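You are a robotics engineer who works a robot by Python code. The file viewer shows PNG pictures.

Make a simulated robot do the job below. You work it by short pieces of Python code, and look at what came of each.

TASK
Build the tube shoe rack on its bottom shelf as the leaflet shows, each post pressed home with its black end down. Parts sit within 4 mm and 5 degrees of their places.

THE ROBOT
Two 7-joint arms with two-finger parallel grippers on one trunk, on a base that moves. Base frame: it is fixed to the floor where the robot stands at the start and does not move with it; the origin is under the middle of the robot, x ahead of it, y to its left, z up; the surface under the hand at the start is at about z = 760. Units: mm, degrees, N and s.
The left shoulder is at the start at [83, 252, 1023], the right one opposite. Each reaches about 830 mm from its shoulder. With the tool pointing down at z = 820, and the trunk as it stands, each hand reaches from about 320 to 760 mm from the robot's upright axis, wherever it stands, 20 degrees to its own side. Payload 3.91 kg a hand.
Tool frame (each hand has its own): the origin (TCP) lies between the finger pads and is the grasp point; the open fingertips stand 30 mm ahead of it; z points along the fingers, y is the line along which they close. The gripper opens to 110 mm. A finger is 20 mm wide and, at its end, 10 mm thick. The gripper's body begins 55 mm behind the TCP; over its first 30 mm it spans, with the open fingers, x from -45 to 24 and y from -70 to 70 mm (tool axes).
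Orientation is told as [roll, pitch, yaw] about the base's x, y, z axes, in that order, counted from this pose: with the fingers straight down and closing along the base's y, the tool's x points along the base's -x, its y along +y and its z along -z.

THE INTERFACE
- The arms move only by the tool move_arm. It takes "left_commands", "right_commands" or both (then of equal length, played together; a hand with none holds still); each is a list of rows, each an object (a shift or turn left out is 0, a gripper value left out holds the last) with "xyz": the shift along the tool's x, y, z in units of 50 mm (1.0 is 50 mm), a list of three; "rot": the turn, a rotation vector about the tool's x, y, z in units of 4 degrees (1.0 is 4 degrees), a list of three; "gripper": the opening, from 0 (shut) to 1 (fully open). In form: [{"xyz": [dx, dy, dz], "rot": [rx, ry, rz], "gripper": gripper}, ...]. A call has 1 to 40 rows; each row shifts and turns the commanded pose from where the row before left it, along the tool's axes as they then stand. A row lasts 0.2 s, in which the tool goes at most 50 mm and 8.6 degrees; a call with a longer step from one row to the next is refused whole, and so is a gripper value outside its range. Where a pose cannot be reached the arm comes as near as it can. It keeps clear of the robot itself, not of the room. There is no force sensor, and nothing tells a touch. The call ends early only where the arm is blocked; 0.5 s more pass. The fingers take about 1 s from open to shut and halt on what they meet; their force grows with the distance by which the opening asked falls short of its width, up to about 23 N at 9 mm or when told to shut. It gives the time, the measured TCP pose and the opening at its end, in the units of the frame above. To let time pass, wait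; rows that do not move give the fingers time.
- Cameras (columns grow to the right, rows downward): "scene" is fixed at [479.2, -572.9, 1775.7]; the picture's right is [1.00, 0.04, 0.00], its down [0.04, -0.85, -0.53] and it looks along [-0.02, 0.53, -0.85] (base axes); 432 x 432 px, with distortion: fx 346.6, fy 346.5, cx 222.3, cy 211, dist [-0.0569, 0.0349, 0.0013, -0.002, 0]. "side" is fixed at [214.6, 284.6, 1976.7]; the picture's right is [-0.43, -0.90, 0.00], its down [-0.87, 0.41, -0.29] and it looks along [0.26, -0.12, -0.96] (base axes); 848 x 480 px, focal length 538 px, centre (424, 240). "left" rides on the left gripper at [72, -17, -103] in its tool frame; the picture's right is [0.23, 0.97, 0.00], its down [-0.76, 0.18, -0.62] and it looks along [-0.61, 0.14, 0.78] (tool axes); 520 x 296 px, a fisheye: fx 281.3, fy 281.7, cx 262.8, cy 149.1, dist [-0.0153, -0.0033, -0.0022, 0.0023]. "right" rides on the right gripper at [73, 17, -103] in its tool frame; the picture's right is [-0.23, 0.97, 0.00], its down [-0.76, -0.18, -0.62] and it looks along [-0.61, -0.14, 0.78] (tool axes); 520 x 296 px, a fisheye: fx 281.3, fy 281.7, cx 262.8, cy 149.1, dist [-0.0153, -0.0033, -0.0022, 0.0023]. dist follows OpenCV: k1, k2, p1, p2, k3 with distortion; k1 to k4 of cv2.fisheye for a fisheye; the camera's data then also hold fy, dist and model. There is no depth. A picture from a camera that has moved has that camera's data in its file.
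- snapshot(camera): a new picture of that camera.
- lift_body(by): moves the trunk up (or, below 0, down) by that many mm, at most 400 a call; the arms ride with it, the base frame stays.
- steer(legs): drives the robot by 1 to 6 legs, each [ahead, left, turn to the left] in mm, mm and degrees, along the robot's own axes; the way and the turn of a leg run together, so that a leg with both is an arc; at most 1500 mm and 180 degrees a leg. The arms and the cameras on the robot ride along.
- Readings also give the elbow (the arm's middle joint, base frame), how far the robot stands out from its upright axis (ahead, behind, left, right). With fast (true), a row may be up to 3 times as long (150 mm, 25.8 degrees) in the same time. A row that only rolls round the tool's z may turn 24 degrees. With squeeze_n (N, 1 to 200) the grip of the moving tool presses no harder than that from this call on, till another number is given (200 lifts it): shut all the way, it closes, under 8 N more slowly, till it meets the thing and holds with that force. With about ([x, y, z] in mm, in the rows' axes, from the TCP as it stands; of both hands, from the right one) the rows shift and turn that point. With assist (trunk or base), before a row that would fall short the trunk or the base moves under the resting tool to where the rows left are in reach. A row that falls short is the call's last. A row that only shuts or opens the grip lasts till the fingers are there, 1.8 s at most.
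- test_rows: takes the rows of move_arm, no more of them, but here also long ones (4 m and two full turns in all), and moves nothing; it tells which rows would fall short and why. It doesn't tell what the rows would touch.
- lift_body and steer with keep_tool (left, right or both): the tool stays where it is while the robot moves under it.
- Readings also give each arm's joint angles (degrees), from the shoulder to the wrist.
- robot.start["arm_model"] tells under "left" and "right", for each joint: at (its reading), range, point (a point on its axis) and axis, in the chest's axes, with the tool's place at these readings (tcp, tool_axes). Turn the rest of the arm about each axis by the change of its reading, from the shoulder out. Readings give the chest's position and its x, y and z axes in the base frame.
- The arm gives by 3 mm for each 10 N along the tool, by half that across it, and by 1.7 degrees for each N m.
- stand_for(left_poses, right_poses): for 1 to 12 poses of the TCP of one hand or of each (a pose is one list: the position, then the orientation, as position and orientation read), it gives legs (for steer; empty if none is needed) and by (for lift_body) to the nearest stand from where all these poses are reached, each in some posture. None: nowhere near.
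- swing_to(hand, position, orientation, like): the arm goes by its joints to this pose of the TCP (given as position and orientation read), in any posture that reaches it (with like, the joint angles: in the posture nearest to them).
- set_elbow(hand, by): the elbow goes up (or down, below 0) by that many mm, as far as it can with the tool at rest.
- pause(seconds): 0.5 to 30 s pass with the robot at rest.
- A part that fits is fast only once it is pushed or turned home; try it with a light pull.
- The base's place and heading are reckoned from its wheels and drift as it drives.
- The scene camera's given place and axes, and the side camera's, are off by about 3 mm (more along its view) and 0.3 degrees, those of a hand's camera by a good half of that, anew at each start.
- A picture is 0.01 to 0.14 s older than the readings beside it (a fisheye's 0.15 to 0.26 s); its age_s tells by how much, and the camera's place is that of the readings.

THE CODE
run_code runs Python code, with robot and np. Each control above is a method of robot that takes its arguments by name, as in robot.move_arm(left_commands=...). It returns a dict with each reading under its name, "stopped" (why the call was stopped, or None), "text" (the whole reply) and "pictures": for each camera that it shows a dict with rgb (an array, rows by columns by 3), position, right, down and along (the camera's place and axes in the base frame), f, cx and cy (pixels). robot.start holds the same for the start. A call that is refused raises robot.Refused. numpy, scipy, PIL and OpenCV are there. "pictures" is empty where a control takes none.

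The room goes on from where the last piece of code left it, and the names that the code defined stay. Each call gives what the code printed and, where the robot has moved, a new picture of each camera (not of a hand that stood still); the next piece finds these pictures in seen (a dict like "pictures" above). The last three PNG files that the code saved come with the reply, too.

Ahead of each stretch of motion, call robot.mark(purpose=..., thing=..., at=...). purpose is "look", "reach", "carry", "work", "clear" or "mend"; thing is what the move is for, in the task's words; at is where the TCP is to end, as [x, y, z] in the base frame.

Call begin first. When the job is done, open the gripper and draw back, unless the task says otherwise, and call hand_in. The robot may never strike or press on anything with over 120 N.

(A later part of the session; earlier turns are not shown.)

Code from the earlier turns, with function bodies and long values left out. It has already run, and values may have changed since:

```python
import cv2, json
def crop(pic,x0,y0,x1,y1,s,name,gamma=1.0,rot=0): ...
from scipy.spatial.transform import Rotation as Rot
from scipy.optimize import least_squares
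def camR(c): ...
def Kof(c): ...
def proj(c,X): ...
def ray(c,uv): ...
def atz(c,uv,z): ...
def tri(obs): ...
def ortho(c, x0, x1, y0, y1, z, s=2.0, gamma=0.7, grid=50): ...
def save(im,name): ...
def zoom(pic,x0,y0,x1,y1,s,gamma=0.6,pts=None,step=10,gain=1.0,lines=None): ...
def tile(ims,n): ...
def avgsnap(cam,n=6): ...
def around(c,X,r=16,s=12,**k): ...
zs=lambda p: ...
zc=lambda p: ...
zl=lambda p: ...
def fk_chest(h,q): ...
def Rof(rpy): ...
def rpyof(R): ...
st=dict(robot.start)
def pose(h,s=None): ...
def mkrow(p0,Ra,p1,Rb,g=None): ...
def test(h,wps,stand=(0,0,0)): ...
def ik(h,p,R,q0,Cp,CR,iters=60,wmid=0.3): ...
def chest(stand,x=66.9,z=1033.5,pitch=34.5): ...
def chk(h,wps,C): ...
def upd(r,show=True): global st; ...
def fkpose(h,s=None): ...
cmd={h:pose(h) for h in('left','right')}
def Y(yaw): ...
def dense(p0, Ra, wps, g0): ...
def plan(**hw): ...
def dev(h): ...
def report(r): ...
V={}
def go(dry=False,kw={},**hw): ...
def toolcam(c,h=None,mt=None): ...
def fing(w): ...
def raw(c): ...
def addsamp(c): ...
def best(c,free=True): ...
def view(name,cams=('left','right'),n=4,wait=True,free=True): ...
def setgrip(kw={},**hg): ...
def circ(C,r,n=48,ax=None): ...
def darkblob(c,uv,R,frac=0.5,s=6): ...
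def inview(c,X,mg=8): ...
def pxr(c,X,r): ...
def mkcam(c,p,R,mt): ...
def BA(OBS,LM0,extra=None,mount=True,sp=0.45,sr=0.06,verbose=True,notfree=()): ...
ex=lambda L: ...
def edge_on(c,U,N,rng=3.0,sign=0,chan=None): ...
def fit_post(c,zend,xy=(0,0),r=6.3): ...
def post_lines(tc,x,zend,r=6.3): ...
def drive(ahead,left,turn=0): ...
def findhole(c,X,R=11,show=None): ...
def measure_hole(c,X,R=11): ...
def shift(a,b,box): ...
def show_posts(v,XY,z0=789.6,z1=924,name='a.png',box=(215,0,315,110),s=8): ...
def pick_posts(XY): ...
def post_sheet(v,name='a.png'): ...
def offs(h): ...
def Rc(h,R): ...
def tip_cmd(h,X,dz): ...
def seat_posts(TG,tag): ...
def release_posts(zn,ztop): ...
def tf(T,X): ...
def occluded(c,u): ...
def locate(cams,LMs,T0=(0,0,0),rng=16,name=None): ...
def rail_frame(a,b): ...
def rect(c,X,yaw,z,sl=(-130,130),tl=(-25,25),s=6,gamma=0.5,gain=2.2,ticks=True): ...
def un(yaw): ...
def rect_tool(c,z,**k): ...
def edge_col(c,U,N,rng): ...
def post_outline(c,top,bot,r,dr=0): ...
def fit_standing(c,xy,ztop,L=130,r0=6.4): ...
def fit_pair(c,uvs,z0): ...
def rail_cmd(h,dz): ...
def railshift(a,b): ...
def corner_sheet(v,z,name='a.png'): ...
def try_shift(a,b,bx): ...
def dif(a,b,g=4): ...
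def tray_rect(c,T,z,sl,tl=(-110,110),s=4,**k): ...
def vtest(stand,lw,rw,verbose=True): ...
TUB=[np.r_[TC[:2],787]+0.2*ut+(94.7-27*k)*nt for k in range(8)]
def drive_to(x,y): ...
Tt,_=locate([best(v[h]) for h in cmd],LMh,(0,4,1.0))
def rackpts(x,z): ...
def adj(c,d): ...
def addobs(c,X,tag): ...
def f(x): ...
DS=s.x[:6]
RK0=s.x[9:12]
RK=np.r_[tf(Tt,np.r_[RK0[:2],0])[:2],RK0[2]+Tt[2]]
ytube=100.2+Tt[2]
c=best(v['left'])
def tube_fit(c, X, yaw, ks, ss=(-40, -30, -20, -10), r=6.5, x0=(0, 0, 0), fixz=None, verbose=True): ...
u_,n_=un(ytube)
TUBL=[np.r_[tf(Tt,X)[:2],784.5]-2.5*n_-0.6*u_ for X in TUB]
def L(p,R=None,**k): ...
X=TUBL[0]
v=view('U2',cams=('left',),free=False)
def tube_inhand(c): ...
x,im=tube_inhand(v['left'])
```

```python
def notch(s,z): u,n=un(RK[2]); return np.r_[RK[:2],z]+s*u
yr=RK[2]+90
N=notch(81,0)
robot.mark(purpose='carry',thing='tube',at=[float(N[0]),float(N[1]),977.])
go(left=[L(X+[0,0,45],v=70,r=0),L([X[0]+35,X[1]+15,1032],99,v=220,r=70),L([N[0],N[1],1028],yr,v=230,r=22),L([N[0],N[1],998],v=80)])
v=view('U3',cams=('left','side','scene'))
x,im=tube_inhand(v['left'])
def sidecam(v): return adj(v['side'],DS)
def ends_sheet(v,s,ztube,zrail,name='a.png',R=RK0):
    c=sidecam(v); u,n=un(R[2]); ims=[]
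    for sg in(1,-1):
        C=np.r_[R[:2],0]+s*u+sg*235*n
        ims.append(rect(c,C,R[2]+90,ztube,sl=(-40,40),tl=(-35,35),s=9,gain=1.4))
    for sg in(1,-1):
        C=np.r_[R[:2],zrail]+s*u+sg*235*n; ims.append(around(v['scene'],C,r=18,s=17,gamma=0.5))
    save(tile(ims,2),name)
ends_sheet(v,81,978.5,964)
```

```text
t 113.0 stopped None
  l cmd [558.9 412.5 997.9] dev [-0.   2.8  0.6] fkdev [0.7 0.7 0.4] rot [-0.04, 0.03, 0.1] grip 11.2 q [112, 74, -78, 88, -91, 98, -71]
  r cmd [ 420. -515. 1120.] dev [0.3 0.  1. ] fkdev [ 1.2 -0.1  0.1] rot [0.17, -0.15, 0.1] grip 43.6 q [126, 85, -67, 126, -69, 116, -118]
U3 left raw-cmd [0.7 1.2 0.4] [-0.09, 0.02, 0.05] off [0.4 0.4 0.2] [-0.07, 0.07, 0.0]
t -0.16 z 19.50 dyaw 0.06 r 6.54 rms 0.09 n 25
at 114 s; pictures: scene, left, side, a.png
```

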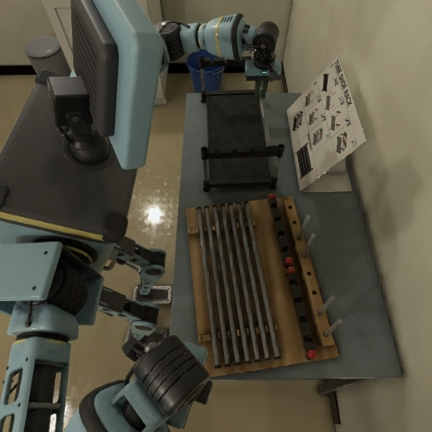

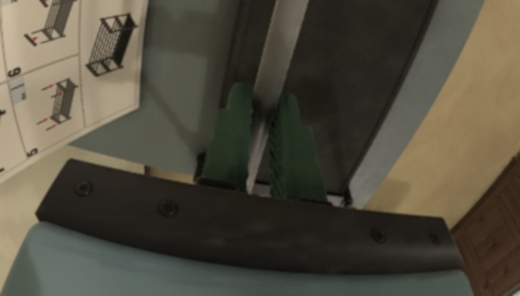

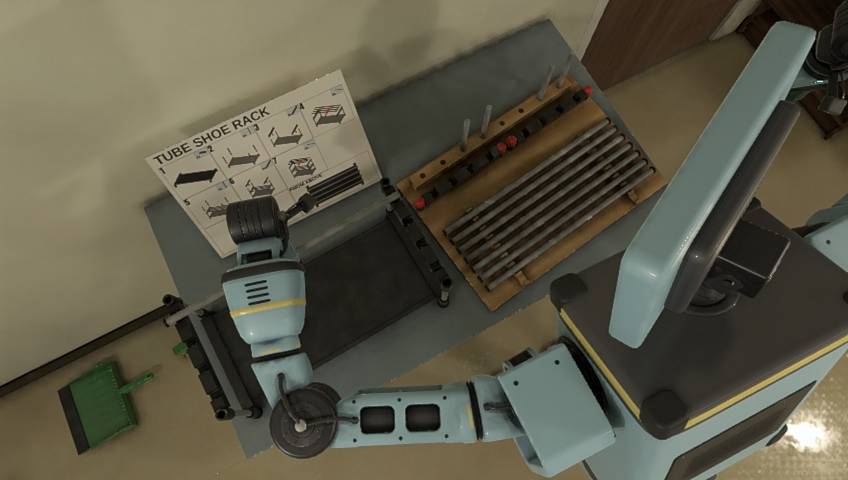

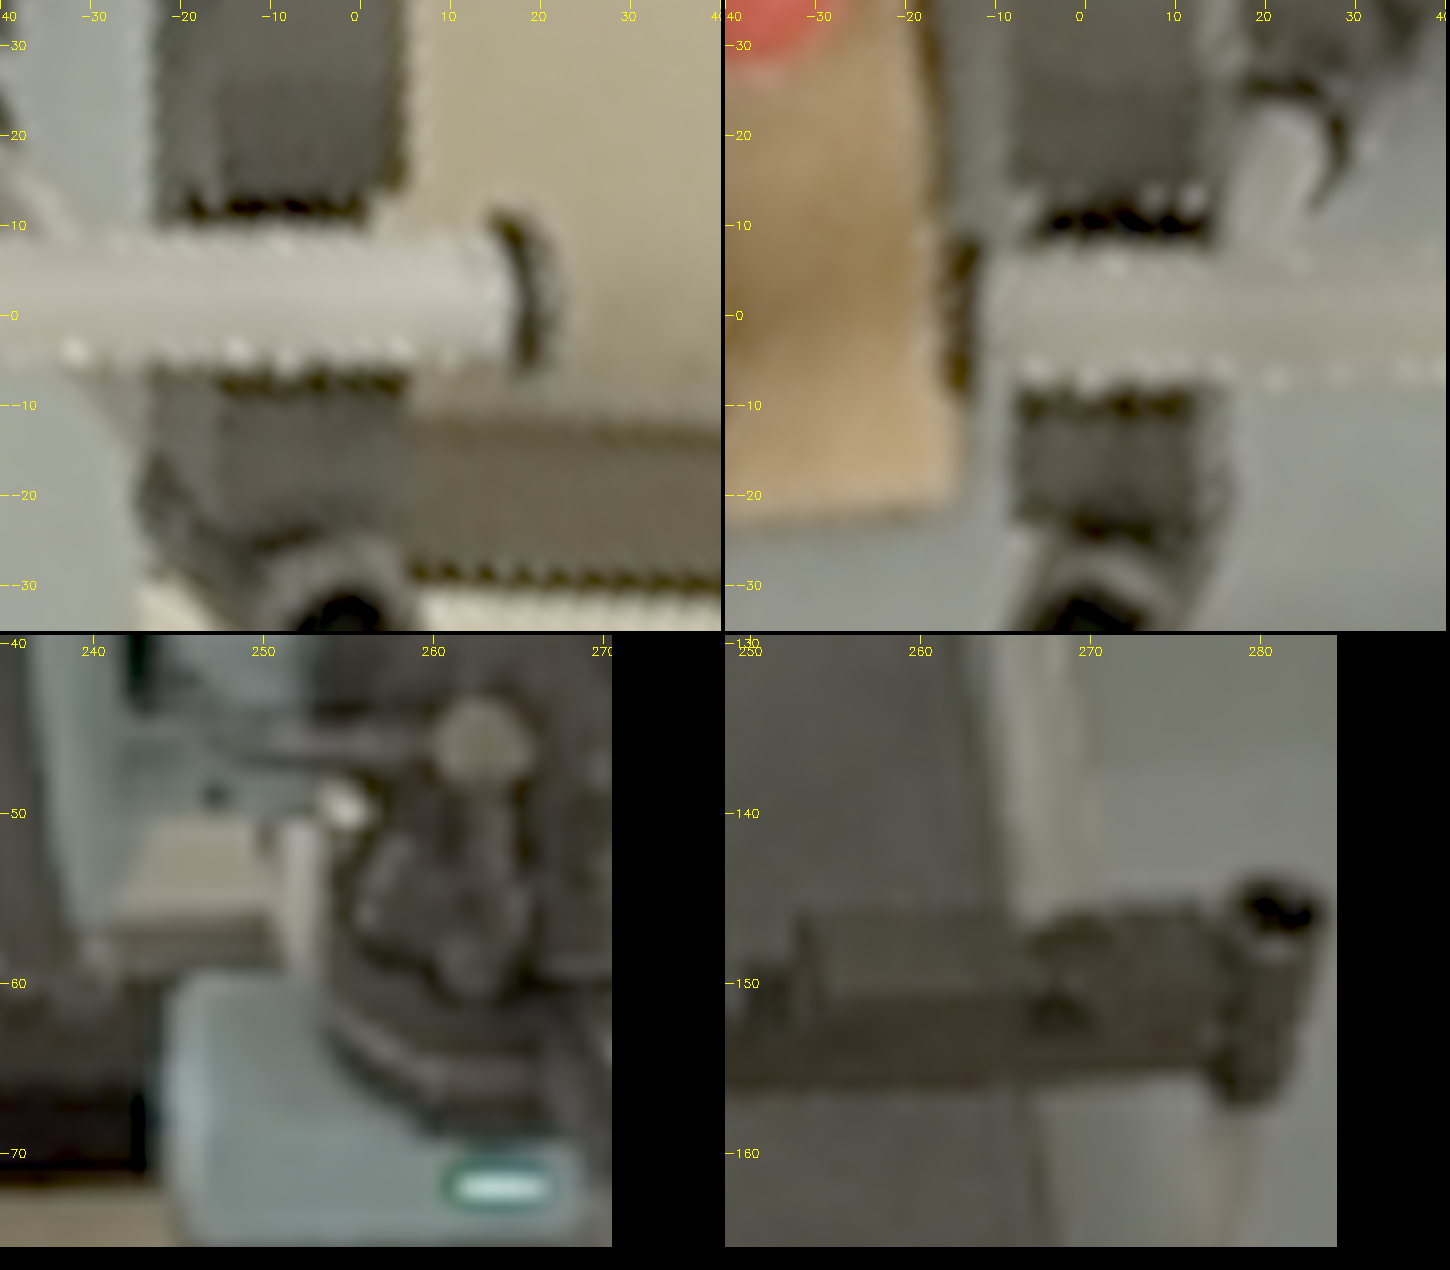

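```python
u_,n_=un(RK[2]); COR=1.2*u_-1.4*n_; DY=-0.15
p=cmd['left'][0]+COR; R_=Rot.from_euler('z',DY,degrees=True).as_matrix()@cmd['left'][1]
go(left=[dict(p=p-[0,0,4],R=R_,v=20,r=0),dict(p=p-[0,0,23],v=25)])
v=view('U4',cams=('left','side','scene'),free=False)
x,im=tube_inhand(v['left'])
ends_sheet(v,81,raw(v['left'])[0][2]-19.5,964)
```

```text
t 115.0 stopped None
  l cmd [560.3 411.2 974.9] dev [-0.4  0.1  3.3] fkdev [-0.5  0.3  3.8] rot [-0.01, -0.17, 0.15] grip 11.2 q [110, 74, -78, 88, -92, 95, -71]
  r cmd [ 420. -515. 1120.] dev [-0.1 -0.4  0.9] fkdev [-0.2 -0.6  1.2] rot [0.14, -0.24, 0.1] grip 43.6 q [126, 85, -67, 126, -69, 116, -118]
U4 left raw-cmd [0.1 0.2 2.8] [-0.0, -0.12, 0.19] off [0.4 0.4 0.2] [-0.07, 0.07, 0.0]
t -0.12 z 19.50 dyaw 0.08 r 6.55 rms 0.14 n 25
at 116 s; pictures: scene, left, side, a.png
```

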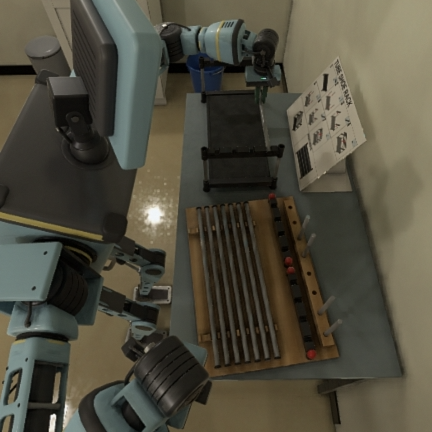

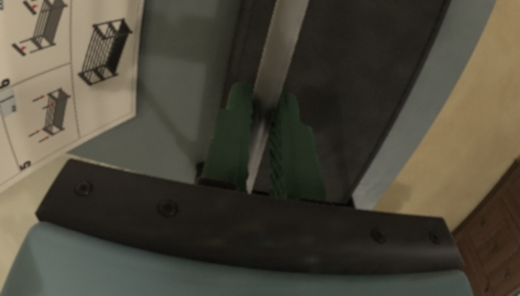

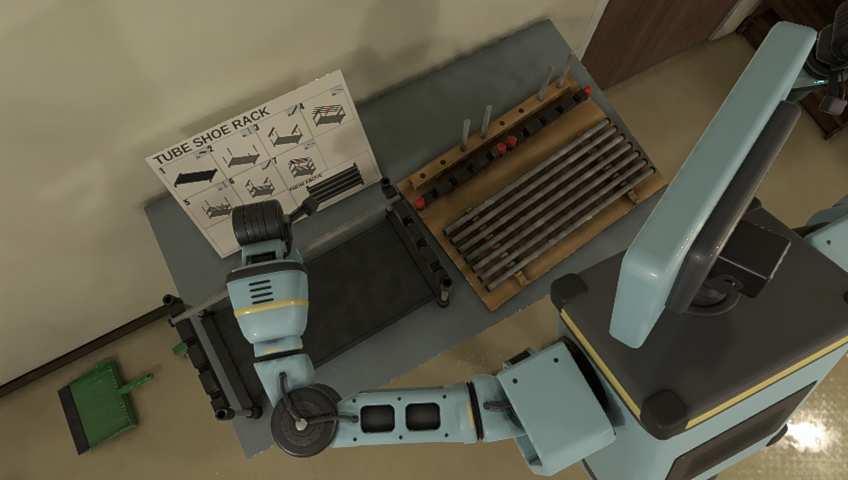

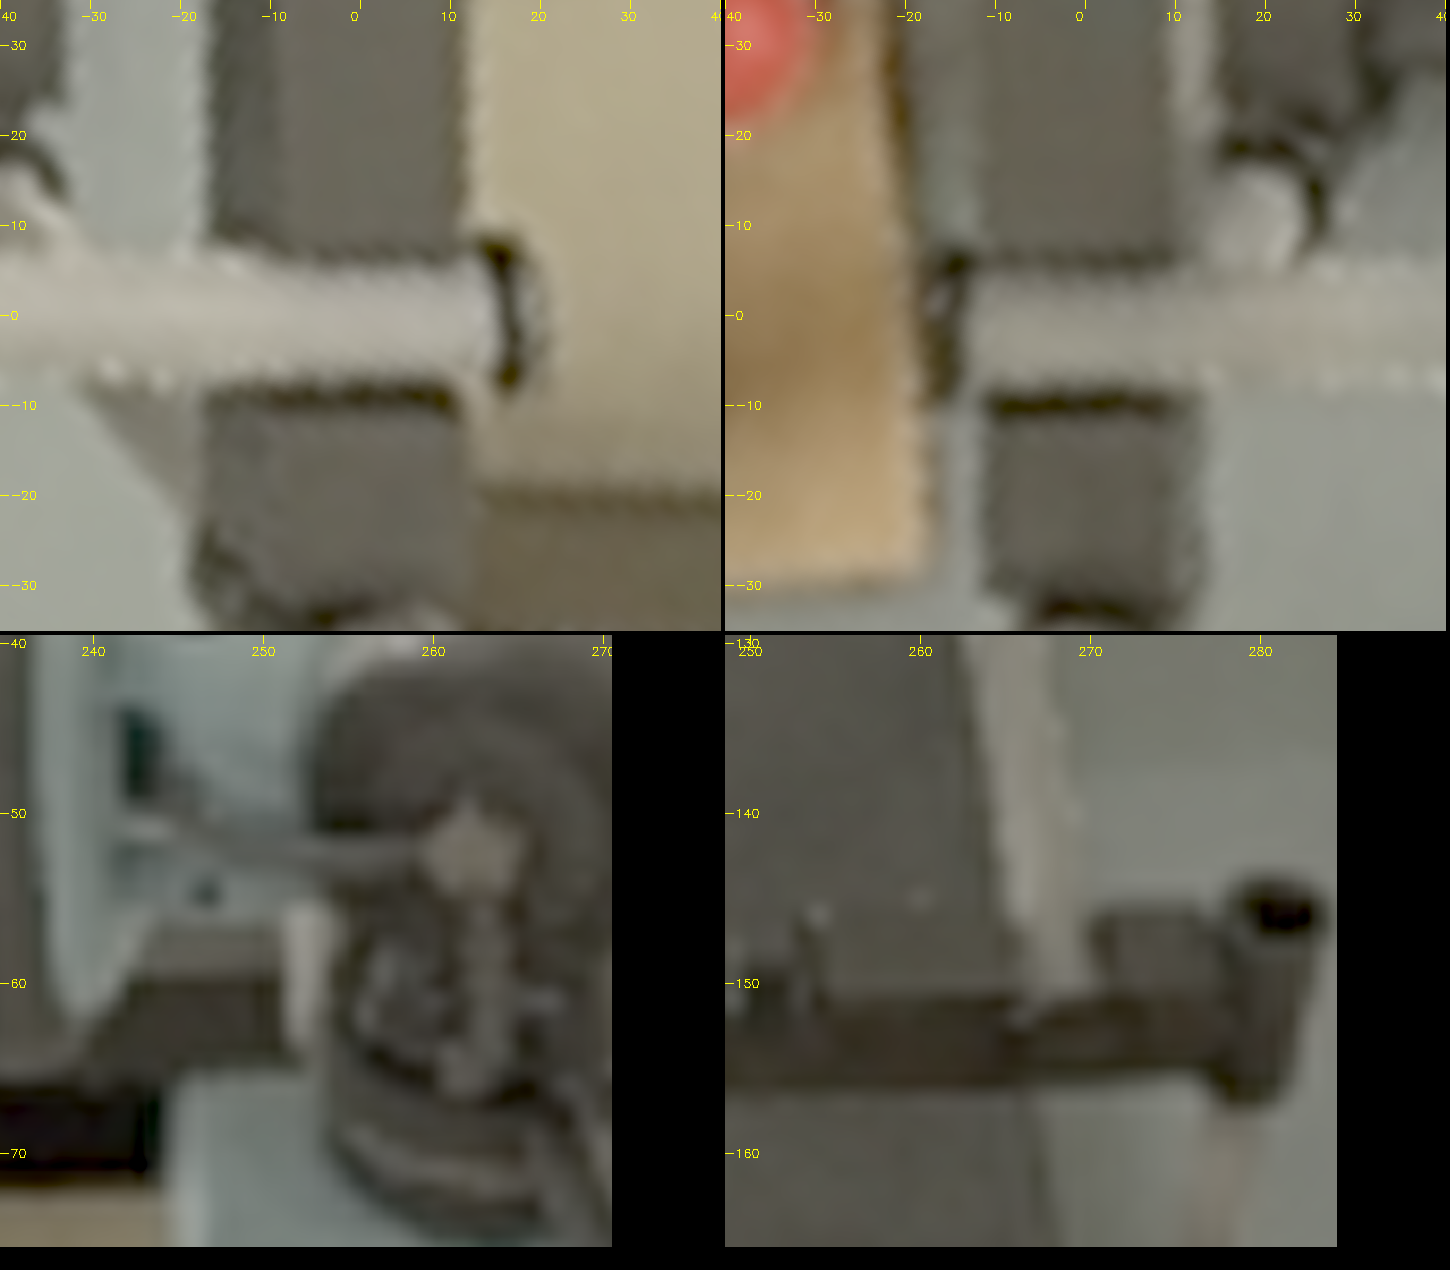

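```python
robot.mark(purpose='work',thing='tube',at=[float(x) for x in cmd['left'][0]])
a=v
go(left=[dict(p=cmd['left'][0]-[0,0,5],v=15)])
v=view('U5',cams=('left','side','scene'),free=False)
x,im=tube_inhand(v['left'])
print('tcp moved',raw(v['left'])[0]-raw(a['left'])[0])
print('side',[try_shift(a['side'],v['side'],b) for b in((166,308,195,330),(380,196,402,216))],'leaflet in hand cam',try_shift(a['left'],v['left'],(70,10,135,95)),'tube in hand',try_shift(a['left'],v['left'],(252,10,305,75)))
```

```text
t 116.1 stopped None
  l cmd [560.3 411.2 969.9] dev [-0.3 -0.   8.1] fkdev [0.5 0.5 7.7] rot [0.01, -0.37, 0.05] grip 11.2 q [110, 74, -78, 88, -92, 95, -71]
  r cmd [ 420. -515. 1120.] dev [ 0.7 -1.1  0. ] fkdev [-0.1 -0.4 -0. ] rot [0.14, -0.24, 0.1] grip 43.6 q [126, 85, -67, 126, -69, 116, -118]
U5 left raw-cmd [0.5 0.1 7.6] [0.04, -0.42, 0.16] off [0.4 0.4 0.2] [-0.07, 0.07, 0.0]
t -0.08 z 19.50 dyaw 0.06 r 6.54 rms 0.15 n 25
tcp moved [ 0.5 -0.1 -0.2]
side [([0.07, -0.05], 0.997), ([0.12, -0.03], 0.99)] leaflet in hand cam ([0.75, 0.05], 0.999) tube in hand ([0.07, -0.05], 0.999)
at 117 s; pictures: scene, side
```

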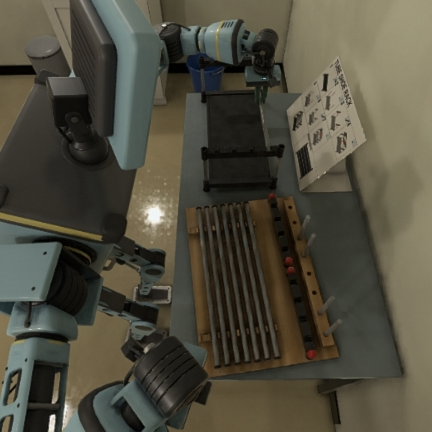

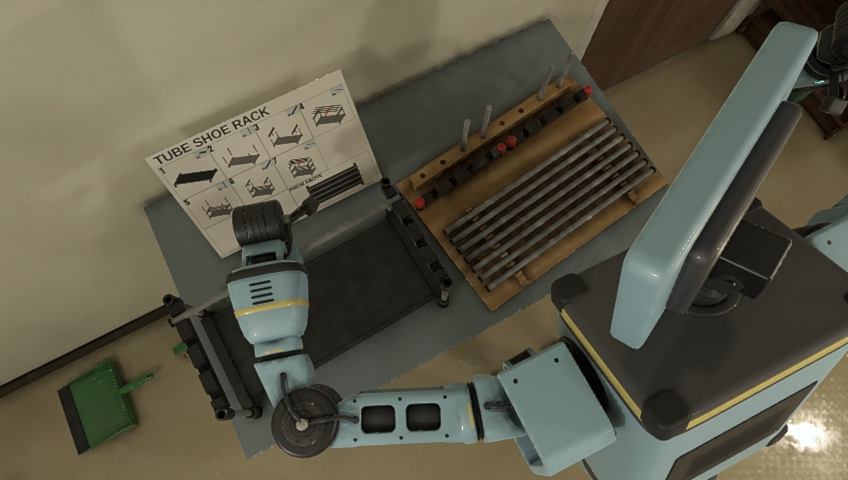

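```python
a=v; zn=raw(v['left'])[0][2]-offs('left')[0][2]
go(left=[dict(p=np.r_[cmd['left'][0][:2],zn+3.5],v=25)])
v=view('U6',cams=('left','side','scene'),free=False)
print('scene rail ends',[try_shift(a['scene'],v['scene'],b) for b in((272,140,288,158),(198,145,215,165),(196,53,214,68))])
save(tile([cv2.resize(dif(a['scene'],v['scene'])[20:210,170:310],None,fx=4,fy=4),cv2.resize(dif(a['side'],v['side'])[160:350,150:420],None,fx=4,fy=4)],2),'b.png')
```

```text
t 117.7 stopped None
  l cmd [560.3 411.2 980.8] dev [0.7 1.1 0.3] fkdev [1.2 1.6 1.3] rot [-0.14, 0.02, 0.05] grip 11.2 q [110, 74, -78, 88, -92, 96, -71]
  r cmd [ 420. -515. 1120.] dev [ 0.6 -0.5  0.9] fkdev [1.3 1.3 0.8] rot [0.14, -0.24, 0.1] grip 43.6 q [126, 85, -67, 126, -68, 116, -118]
U6 left raw-cmd [ 1.3  0.7 -0.2] [-0.16, -0.0, 0.07] off [0.4 0.4 0.2] [-0.07, 0.07, 0.0]
scene rail ends [([-0.01, -0.11], 0.999), ([-0.01, -0.05], 0.999), ([0.45, -0.36], 0.993)]
at 118 s; pictures: scene, left, side
```

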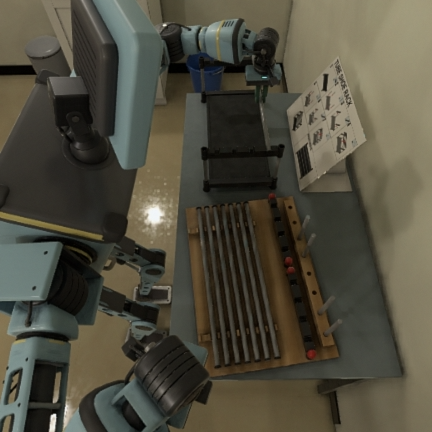

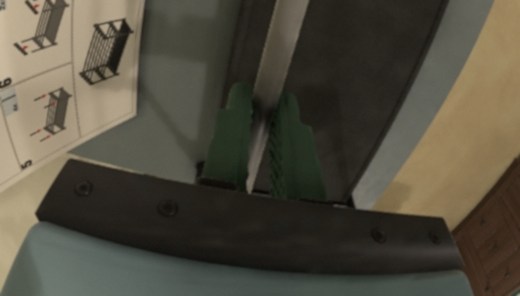

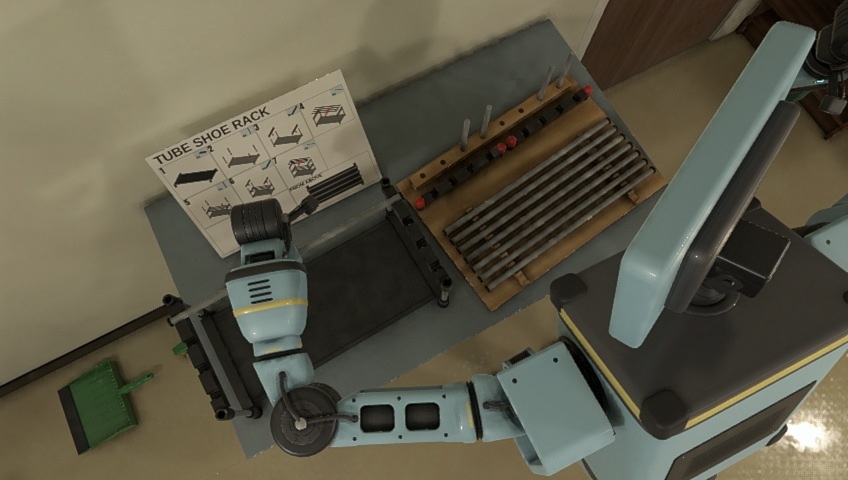

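```python
def release_tube(ztop):
    p=cmd['left'][0]; robot.mark(purpose='clear',thing='tube',at=[float(p[0]),float(p[1]),float(ztop)])
    setgrip(left=0.2)
def fetch_tube(k,s,zrail,tag,first=None):
    zc=zrail+66; X=TUBL[k]; p=cmd['left'][0]+offs('left')[0]
    robot.mark(purpose='reach',thing='tube',at=[float(X[0]),float(X[1]),804.])
    way=first or [L([p[0],p[1],zc],v=130,r=22),L([0.5*(p[0]+X[0]),40,zc-5],98,v=230,r=70),L([X[0],X[1]+15,905],ytube,v=230,r=40,g=0.157)]
    go(left=way+[L(X+[0,0,62],ytube,v=150,g=0.157)])
    v=view(tag+'a',cams=('left',),n=2); c=best(v['left'])
    x=tube_fit(c,X,ytube,range(min(3,8-k)),ss=(-40,-30,-20,-10,0),r=6.45,fixz=True); assert abs(x[0])<3
    X=X+x[0]*un(ytube)[1]
    go(left=[L(X+[0,0,48],ytube,v=60,r=6),L(X+[0,0,19.5],v=50)])
    assert dev('left')[0][2]-offs('left')[0][2]<3
    setgrip(left=0); assert 10<st['left_grip_width']<13
    N=notch(s,0)+COR
    robot.mark(purpose='carry',thing='tube',at=[float(N[0]),float(N[1]),zrail+13.5])
    go(left=[L(X+[0,0,45],v=70,r=0),L([X[0]+0.2*(N[0]-X[0]),X[1]+15,zc+2],99,v=220,r=70),L([N[0],N[1],zc-2],yr+DY,v=230,r=22),L([N[0],N[1],zrail+34],v=80)])
    v=view(tag+'b',cams=('left','side','scene')); tube_inhand(v['left']); ends_sheet(v,s,zrail+14.5,zrail); return v
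go(left=[dict(p=np.r_[cmd['left'][0][:2],zn-1],v=20)])
release_tube(1030)
v=fetch_tube(1,27,964,'U7')
```

```text
t 118.8 stopped None
  l cmd [560.3 411.2 976.3] dev [ 0.8 -0.5  1.6] fkdev [1.3 1.5 2.6] rot [-0.14, 0.02, 0.15] grip 11.2 q [110, 74, -78, 88, -92, 96, -71]
  r cmd [ 420. -515. 1120.] dev [ 0.5 -0.5  0.7] fkdev [1.2 0.5 0.9] rot [0.17, -0.15, 0.1] grip 43.6 q [126, 85, -67, 126, -69, 116, -118]
t 119.6 stopped None
  l cmd [560.3 411.2 976.3] dev [0.9 0.1 0.7] fkdev [1.6 0.9 0.3] rot [-0.14, 0.02, 0.15] grip 22.5 q [109, 74, -78, 88, -92, 95, -71]
  r cmd [ 420. -515. 1120.] dev [ 0.6 -0.5  0.7] fkdev [1.3 0.6 0.8] rot [0.17, -0.15, 0.1] grip 43.6 q [126, 85, -67, 126, -69, 116, -118]
t 124.0 stopped None
  l cmd [ 417.2 -190.4  846.3] dev [0.4 0.3 0.1] fkdev [-1.3 -0.9  0.3] rot [-0.09, 0.17, -0.4] grip 17.3 q [102, 0, -97, 104, -105, 87, 25]
  r cmd [ 420. -515. 1120.] dev [ 0.6 -0.4  0.7] fkdev [-0.4 -1.3 -0.4] rot [0.17, -0.15, 0.1] grip 43.6 q [126, 85, -67, 126, -68, 116, -118]
U7a left raw-cmd [0.8 0.  0.4] [-0.18, 0.1, -0.33] off [0.5 0.3 0.2] [-0.13, 0.08, -0.18]
t -0.48 z 784.50 dyaw -0.15 r 6.45 rms 0.24 n 29
t 125.8 stopped None
  l cmd [ 417.6 -190.2  803.8] dev [-0.3 -1.4  1.2] fkdev [-0.8 -1.7  1.1] rot [-0.25, 0.16, 0.02] grip 17.3 q [99, 0, -101, 101, -109, 84, 24]
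  r cmd [ 420. -515. 1120.] dev [ 0.6 -0.4  0.6] fkdev [-0.4 -1.3 -0.4] rot [0.17, -0.15, 0.1] grip 43.6 q [126, 85, -67, 126, -68, 116, -118]
t 126.4 stopped None
  l cmd [ 417.6 -190.2  803.8] dev [-0.2 -1.4  1.1] fkdev [-0.8 -1.7  1.1] rot [-0.25, 0.16, 0.02] grip 11.2 q [99, 0, -101, 101, -109, 84, 24]
  r cmd [ 420. -515. 1120.] dev [ 0.6 -0.4  0.6] fkdev [-0.4 -1.3 -0.4] rot [0.17, -0.15, 0.1] grip 43.6 q [126, 85, -67, 126, -68, 116, -118]
t 131.3 stopped None
  l cmd [506.4 405.1 997.8] dev [-0.1  0.6  3.6] fkdev [0.4 1.1 1.1] rot [0.07, 0.11, 0.03] grip 11.1 q [107, 82, -72, 101, -90, 99, -67]
  r cmd [ 420. -515. 1120.] dev [ 0.6 -0.3  0.6] fkdev [ 0.4  0.6 -0.6] rot [0.07, -0.12, 0.1] grip 43.6 q [126, 85, -67, 126, -69, 116, -118]
U7b left raw-cmd [0.5 0.2 2.3] [0.04, 0.04, 0.06] off [0.5 0.3 0.7] [-0.04, 0.06, -0.05]
t -0.23 z 19.50 dyaw 0.03 r 6.50 rms 0.12 n 25
at 132 s; pictures: scene, left, side, a.png
```

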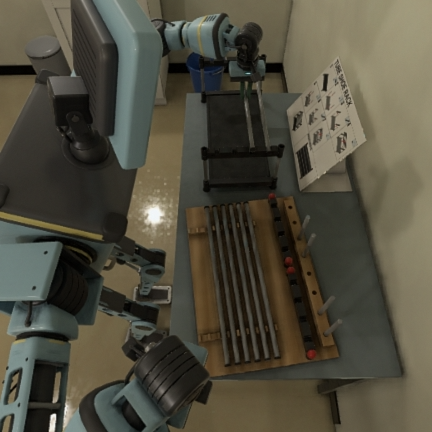

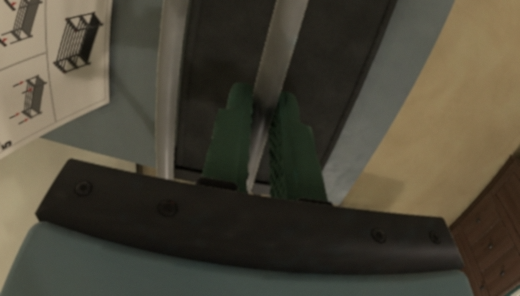

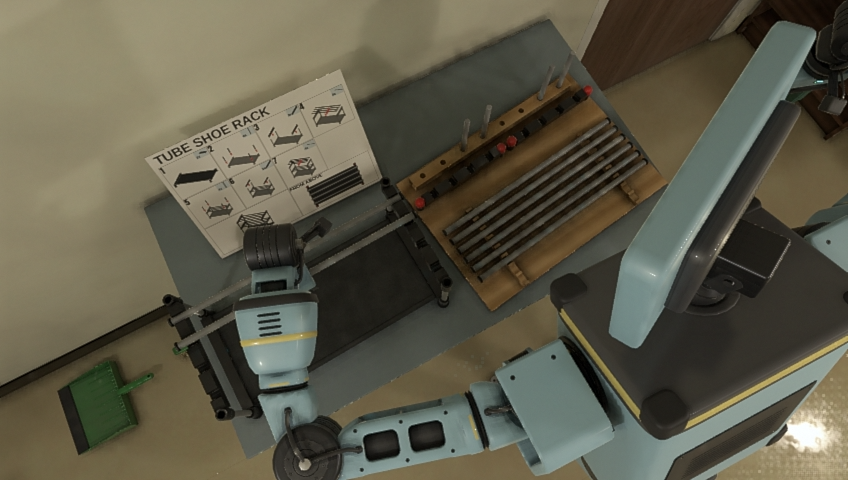

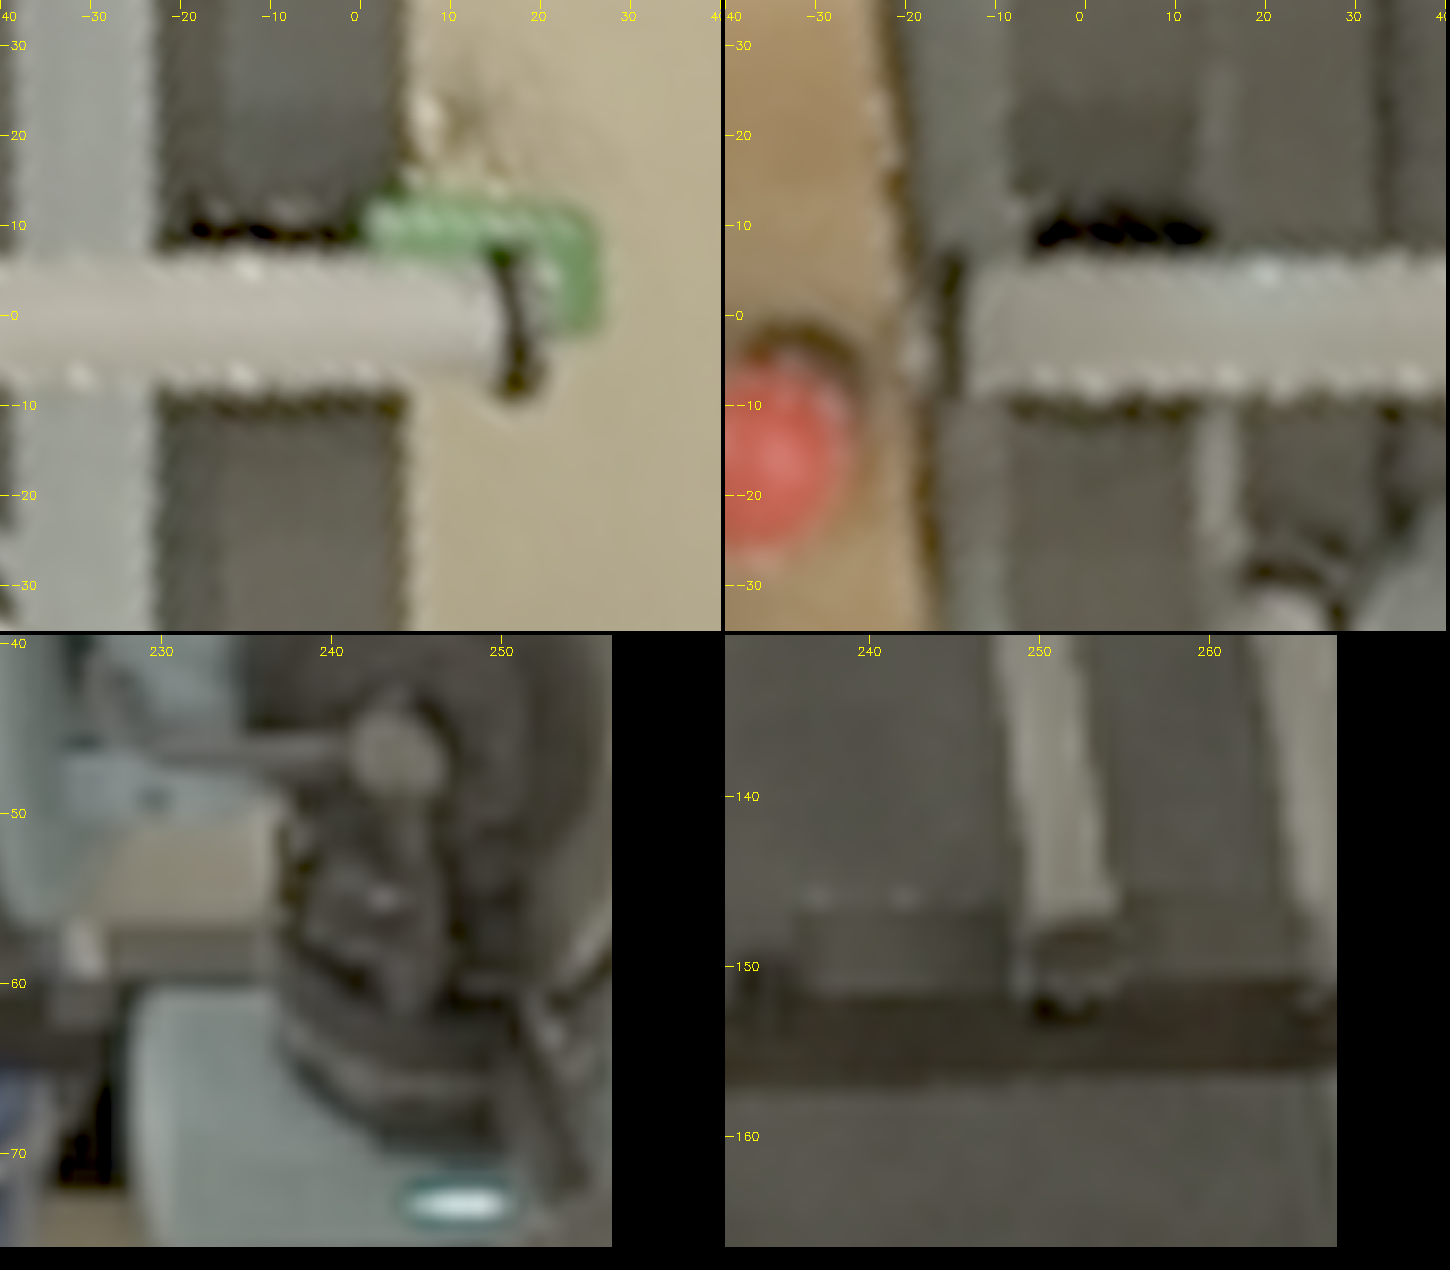

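```python
def lay_tube(zrail,corr=(0,0),dyaw=0):
    u,n=un(RK[2]); p=cmd['left'][0]+corr[0]*u+corr[1]*n; R_=Rot.from_euler('z',dyaw,degrees=True).as_matrix()@cmd['left'][1]
    go(left=[dict(p=p-[0,0,4],R=R_,v=25,r=0),dict(p=np.r_[p[:2],zrail+10.5-offs('left')[0][2]],v=28)])
    z=np.mean([pose('left')[0][2],fkpose('left')[0][2]]); print('tube axis below rail top by %.1f'%(zrail-z+19.5)); assert z<zrail+16.5,'not down'
lay_tube(964); release_tube(1030)
v=fetch_tube(2,-27,964,'U8')
```

```text
t 133.1 stopped None
  l cmd [506.4 405.1 973.8] dev [ 0.3 -0.2  5.2] fkdev [0.1 0.4 6.2] rot [0.01, -0.3, 0.03] grip 11.1 q [104, 83, -73, 101, -91, 95, -67]
  r cmd [ 420. -515. 1120.] dev [-1.1 -1.2  0.7] fkdev [-0.5 -0.2  1. ] rot [0.14, -0.24, 0.1] grip 43.6 q [126, 85, -67, 126, -69, 115, -118]
tube axis below rail top by 4.0
t 133.9 stopped None
  l cmd [506.4 405.1 973.8] dev [ 0.8 -0.7  1.1] fkdev [-0.1 -0.4  0.2] rot [-0.04, 0.19, -0.07] grip 22.4 q [104, 83, -74, 101, -91, 95, -67]
  r cmd [ 420. -515. 1120.] dev [-0.7 -0.9  0.8] fkdev [-0.6 -0.9  0.4] rot [0.17, -0.15, 0.1] grip 43.6 q [126, 85, -67, 126, -69, 116, -118]
t 138.2 stopped None
  l cmd [ 443.6 -185.   845.8] dev [-2.7 -0.8  2.6] fkdev [-0.3 -0.8  2.2] rot [-0.15, 0.14, -0.15] grip 17.3 q [102, 1, -96, 101, -105, 87, 21]
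  r cmd [ 420. -515. 1120.] dev [ 0.9 -1.1  1.5] fkdev [1.2 0.  0.4] rot [0.17, -0.15, 0.1] grip 43.6 q [126, 85, -67, 126, -68, 116, -118]
U8a left raw-cmd [-1.3 -1.2  2.2] [-0.19, 0.05, -0.08] off [ 0.2 -0.   1. ] [-0.12, 0.06, -0.07]
t -0.45 z 784.50 dyaw -0.12 r 6.41 rms 0.14 n 29
t 140.1 stopped None
  l cmd [ 444.4 -184.6  803. ] dev [-1.5 -0.3  2.2] fkdev [-0.7 -0.9  2.2] rot [-0.24, 0.14, -0.17] grip 17.3 q [98, 1, -99, 98, -109, 83, 20]
  r cmd [ 420. -515. 1120.] dev [ 0.8 -1.1  1.5] fkdev [1.2 0.  0.4] rot [0.17, -0.15, 0.1] grip 43.6 q [126, 85, -67, 126, -68, 116, -118]
t 140.6 stopped None
  l cmd [ 444.4 -184.6  803. ] dev [-1.5 -0.3  2. ] fkdev [-0.9 -0.5  1.6] rot [-0.34, 0.12, -0.17] grip 11.3 q [98, 1, -99, 98, -109, 83, 20]
  r cmd [ 420. -515. 1120.] dev [ 0.8 -1.1  1.5] fkdev [1.2 0.  0.4] rot [0.17, -0.15, 0.1] grip 43.6 q [126, 85, -67, 126, -68, 116, -118]
t 145.5 stopped None
  l cmd [453.1 399.4 997. ] dev [0.6 0.7 1.7] fkdev [ 1.3 -1.7  1.5] rot [0.19, -0.01, -0.05] grip 11.3 q [103, 91, -71, 112, -87, 96, -65]
  r cmd [ 420. -515. 1120.] dev [ 0.8 -1.1  1.5] fkdev [ 0.6 -1.3  0.4] rot [0.17, -0.15, 0.1] grip 43.6 q [126, 85, -67, 126, -69, 115, -118]
U8b left raw-cmd [1.1 0.1 1.5] [0.21, 0.03, -0.08] off [ 0.3 -0.   1.1] [0.06, 0.04, -0.08]
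t -0.16 z 19.50 dyaw -0.01 r 6.52 rms 0.14 n 25
at 146 s; pictures: scene, left, side, a.png
```

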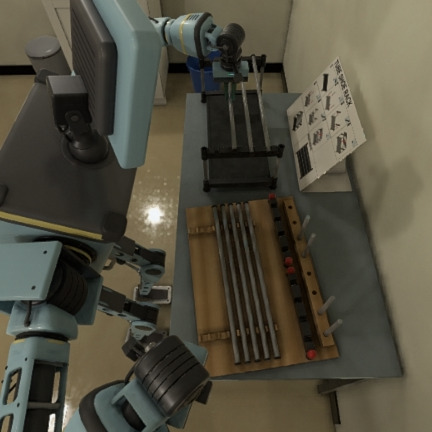

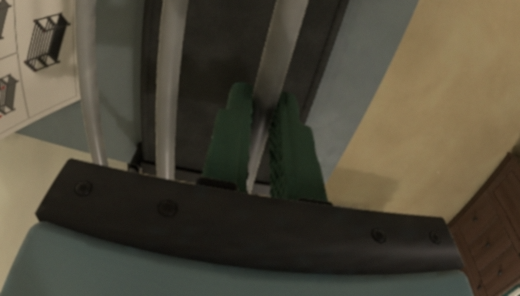

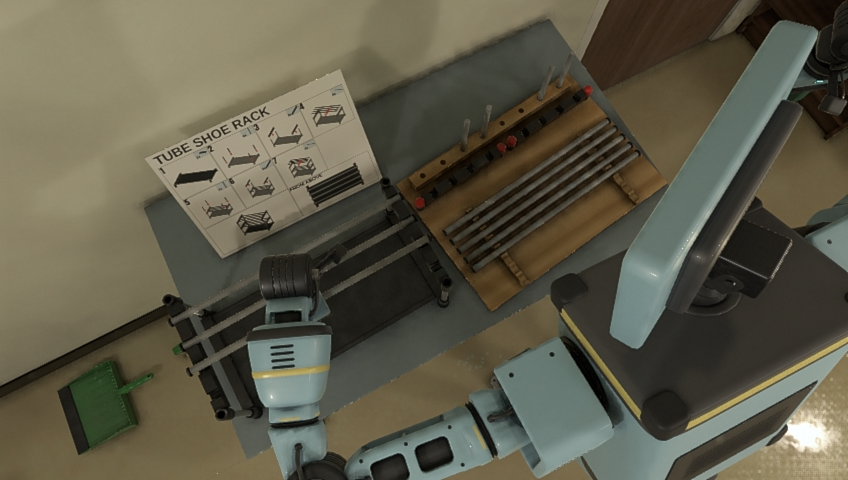

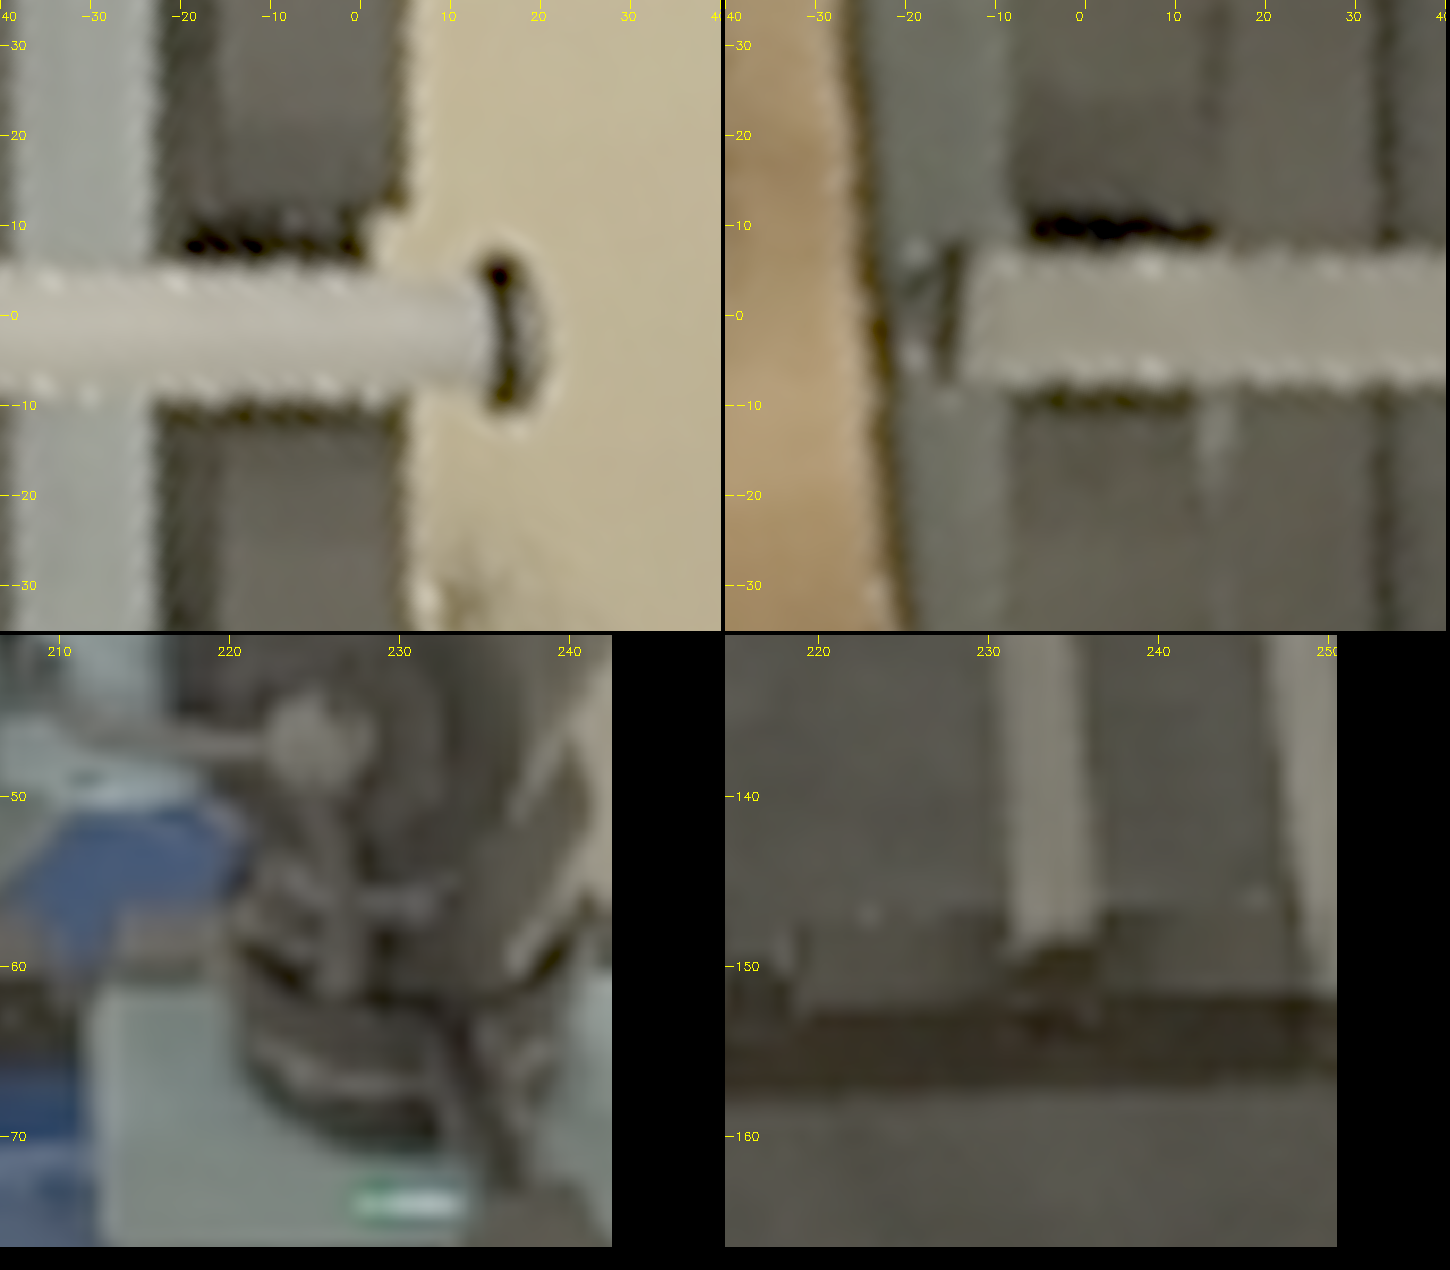

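```python
c=best(v['left'])
for s in(81,27): print(s,end=' '); tube_fit(c,notch(s,957.5),yr,[0],ss=np.arange(-40,61,10),r=6.5,fixz=True)
lay_tube(964,(-0.75,0),0.18); release_tube(1030)
DY=-0.08
v=fetch_tube(3,-81,964,'U9')
```

```text
81 t 0.15 z 957.50 dyaw 4.01 r 6.04 rms 1.07 n 22
27 t -1.94 z 957.50 dyaw -0.01 r 6.63 rms 0.16 n 22
t 147.2 stopped None
  l cmd [452.3 399.4 973.4] dev [ 1.5 -1.4  5.7] fkdev [ 1.  -2.1  5.4] rot [-0.12, 0.06, -0.23] grip 11.3 q [101, 92, -72, 112, -88, 93, -65]
  r cmd [ 420. -515. 1120.] dev [ 0.5 -1.4  1.6] fkdev [ 0.2 -1.6  0.1] rot [0.14, -0.24, 0.1] grip 43.6 q [126, 85, -67, 126, -69, 115, -118]
tube axis below rail top by 4.5
t 148.1 stopped None
  l cmd [452.3 399.4 973.4] dev [ 0.1 -0.8  2.1] fkdev [ 1.1 -1.9  1.7] rot [-0.11, -0.04, -0.33] grip 22.3 q [101, 92, -72, 112, -89, 92, -65]
  r cmd [ 420. -515. 1120.] dev [ 0.8 -1.2  1.5] fkdev [ 0.6 -1.4  0.3] rot [0.17, -0.15, 0.1] grip 43.6 q [126, 85, -67, 126, -69, 115, -118]
t 152.3 stopped None
  l cmd [ 470.2 -179.5  845.4] dev [ 0.9 -0.   1.7] fkdev [ 0.5 -1.1  1.6] rot [-0.04, 0.02, -0.08] grip 17.8 q [102, 2, -94, 98, -105, 88, 16]
  r cmd [ 420. -515. 1120.] dev [ 0.9 -1.1  1.6] fkdev [ 1.3 -0.4 -0. ] rot [0.07, -0.12, 0.1] grip 43.6 q [126, 85, -67, 126, -68, 116, -118]
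U9a left raw-cmd [ 0.9 -0.2  1.6] [-0.1, -0.01, -0.15] off [ 0.5 -0.   1.2] [-0.03, 0.01, -0.12]
t -0.64 z 784.50 dyaw -0.04 r 6.45 rms 0.25 n 29
t 154.0 stopped None
  l cmd [ 470.8 -179.3  802.8] dev [-0.8  0.2  1.8] fkdev [ 0.2 -0.1  1.3] rot [-0.13, -0.01, -0.22] grip 17.8 q [98, 2, -97, 95, -109, 84, 14]
  r cmd [ 420. -515. 1120.] dev [ 0.8 -1.1  1.5] fkdev [ 1.2 -0.4 -0.1] rot [0.17, -0.15, 0.1] grip 43.6 q [126, 85, -67, 126, -68, 116, -118]
t 154.6 stopped None
  l cmd [ 470.8 -179.3  802.8] dev [-0.9  0.1  2. ] fkdev [ 0.1 -0.1  1.4] rot [-0.23, -0.03, -0.22] grip 10.6 q [98, 2, -97, 95, -109, 84, 14]
  r cmd [ 420. -515. 1120.] dev [ 0.8 -1.1  1.5] fkdev [ 1.1 -0.4 -0.1] rot [0.17, -0.15, 0.1] grip 43.6 q [126, 85, -67, 126, -68, 116, -118]
t 159.5 stopped None
  l cmd [399.1 393.5 996.8] dev [1.1 0.8 1.5] fkdev [ 1.4 -0.4  0.9] rot [-0.04, 0.11, -0.07] grip 10.6 q [105, 101, -72, 121, -85, 95, -64]
  r cmd [ 420. -515. 1120.] dev [ 0.8 -1.1  1.5] fkdev [ 0.9 -0.4  0.4] rot [0.17, -0.15, 0.1] grip 43.6 q [126, 85, -67, 126, -68, 116, -118]
U9b left raw-cmd [1.3 0.2 0.7] [-0.02, 0.08, -0.03] off [0.6 0.  1.1] [-0.03, 0.05, -0.07]
t -0.21 z 19.50 dyaw -0.01 r 6.50 rms 0.15 n 25
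at 160 s; pictures: scene, left, side, a.png
```

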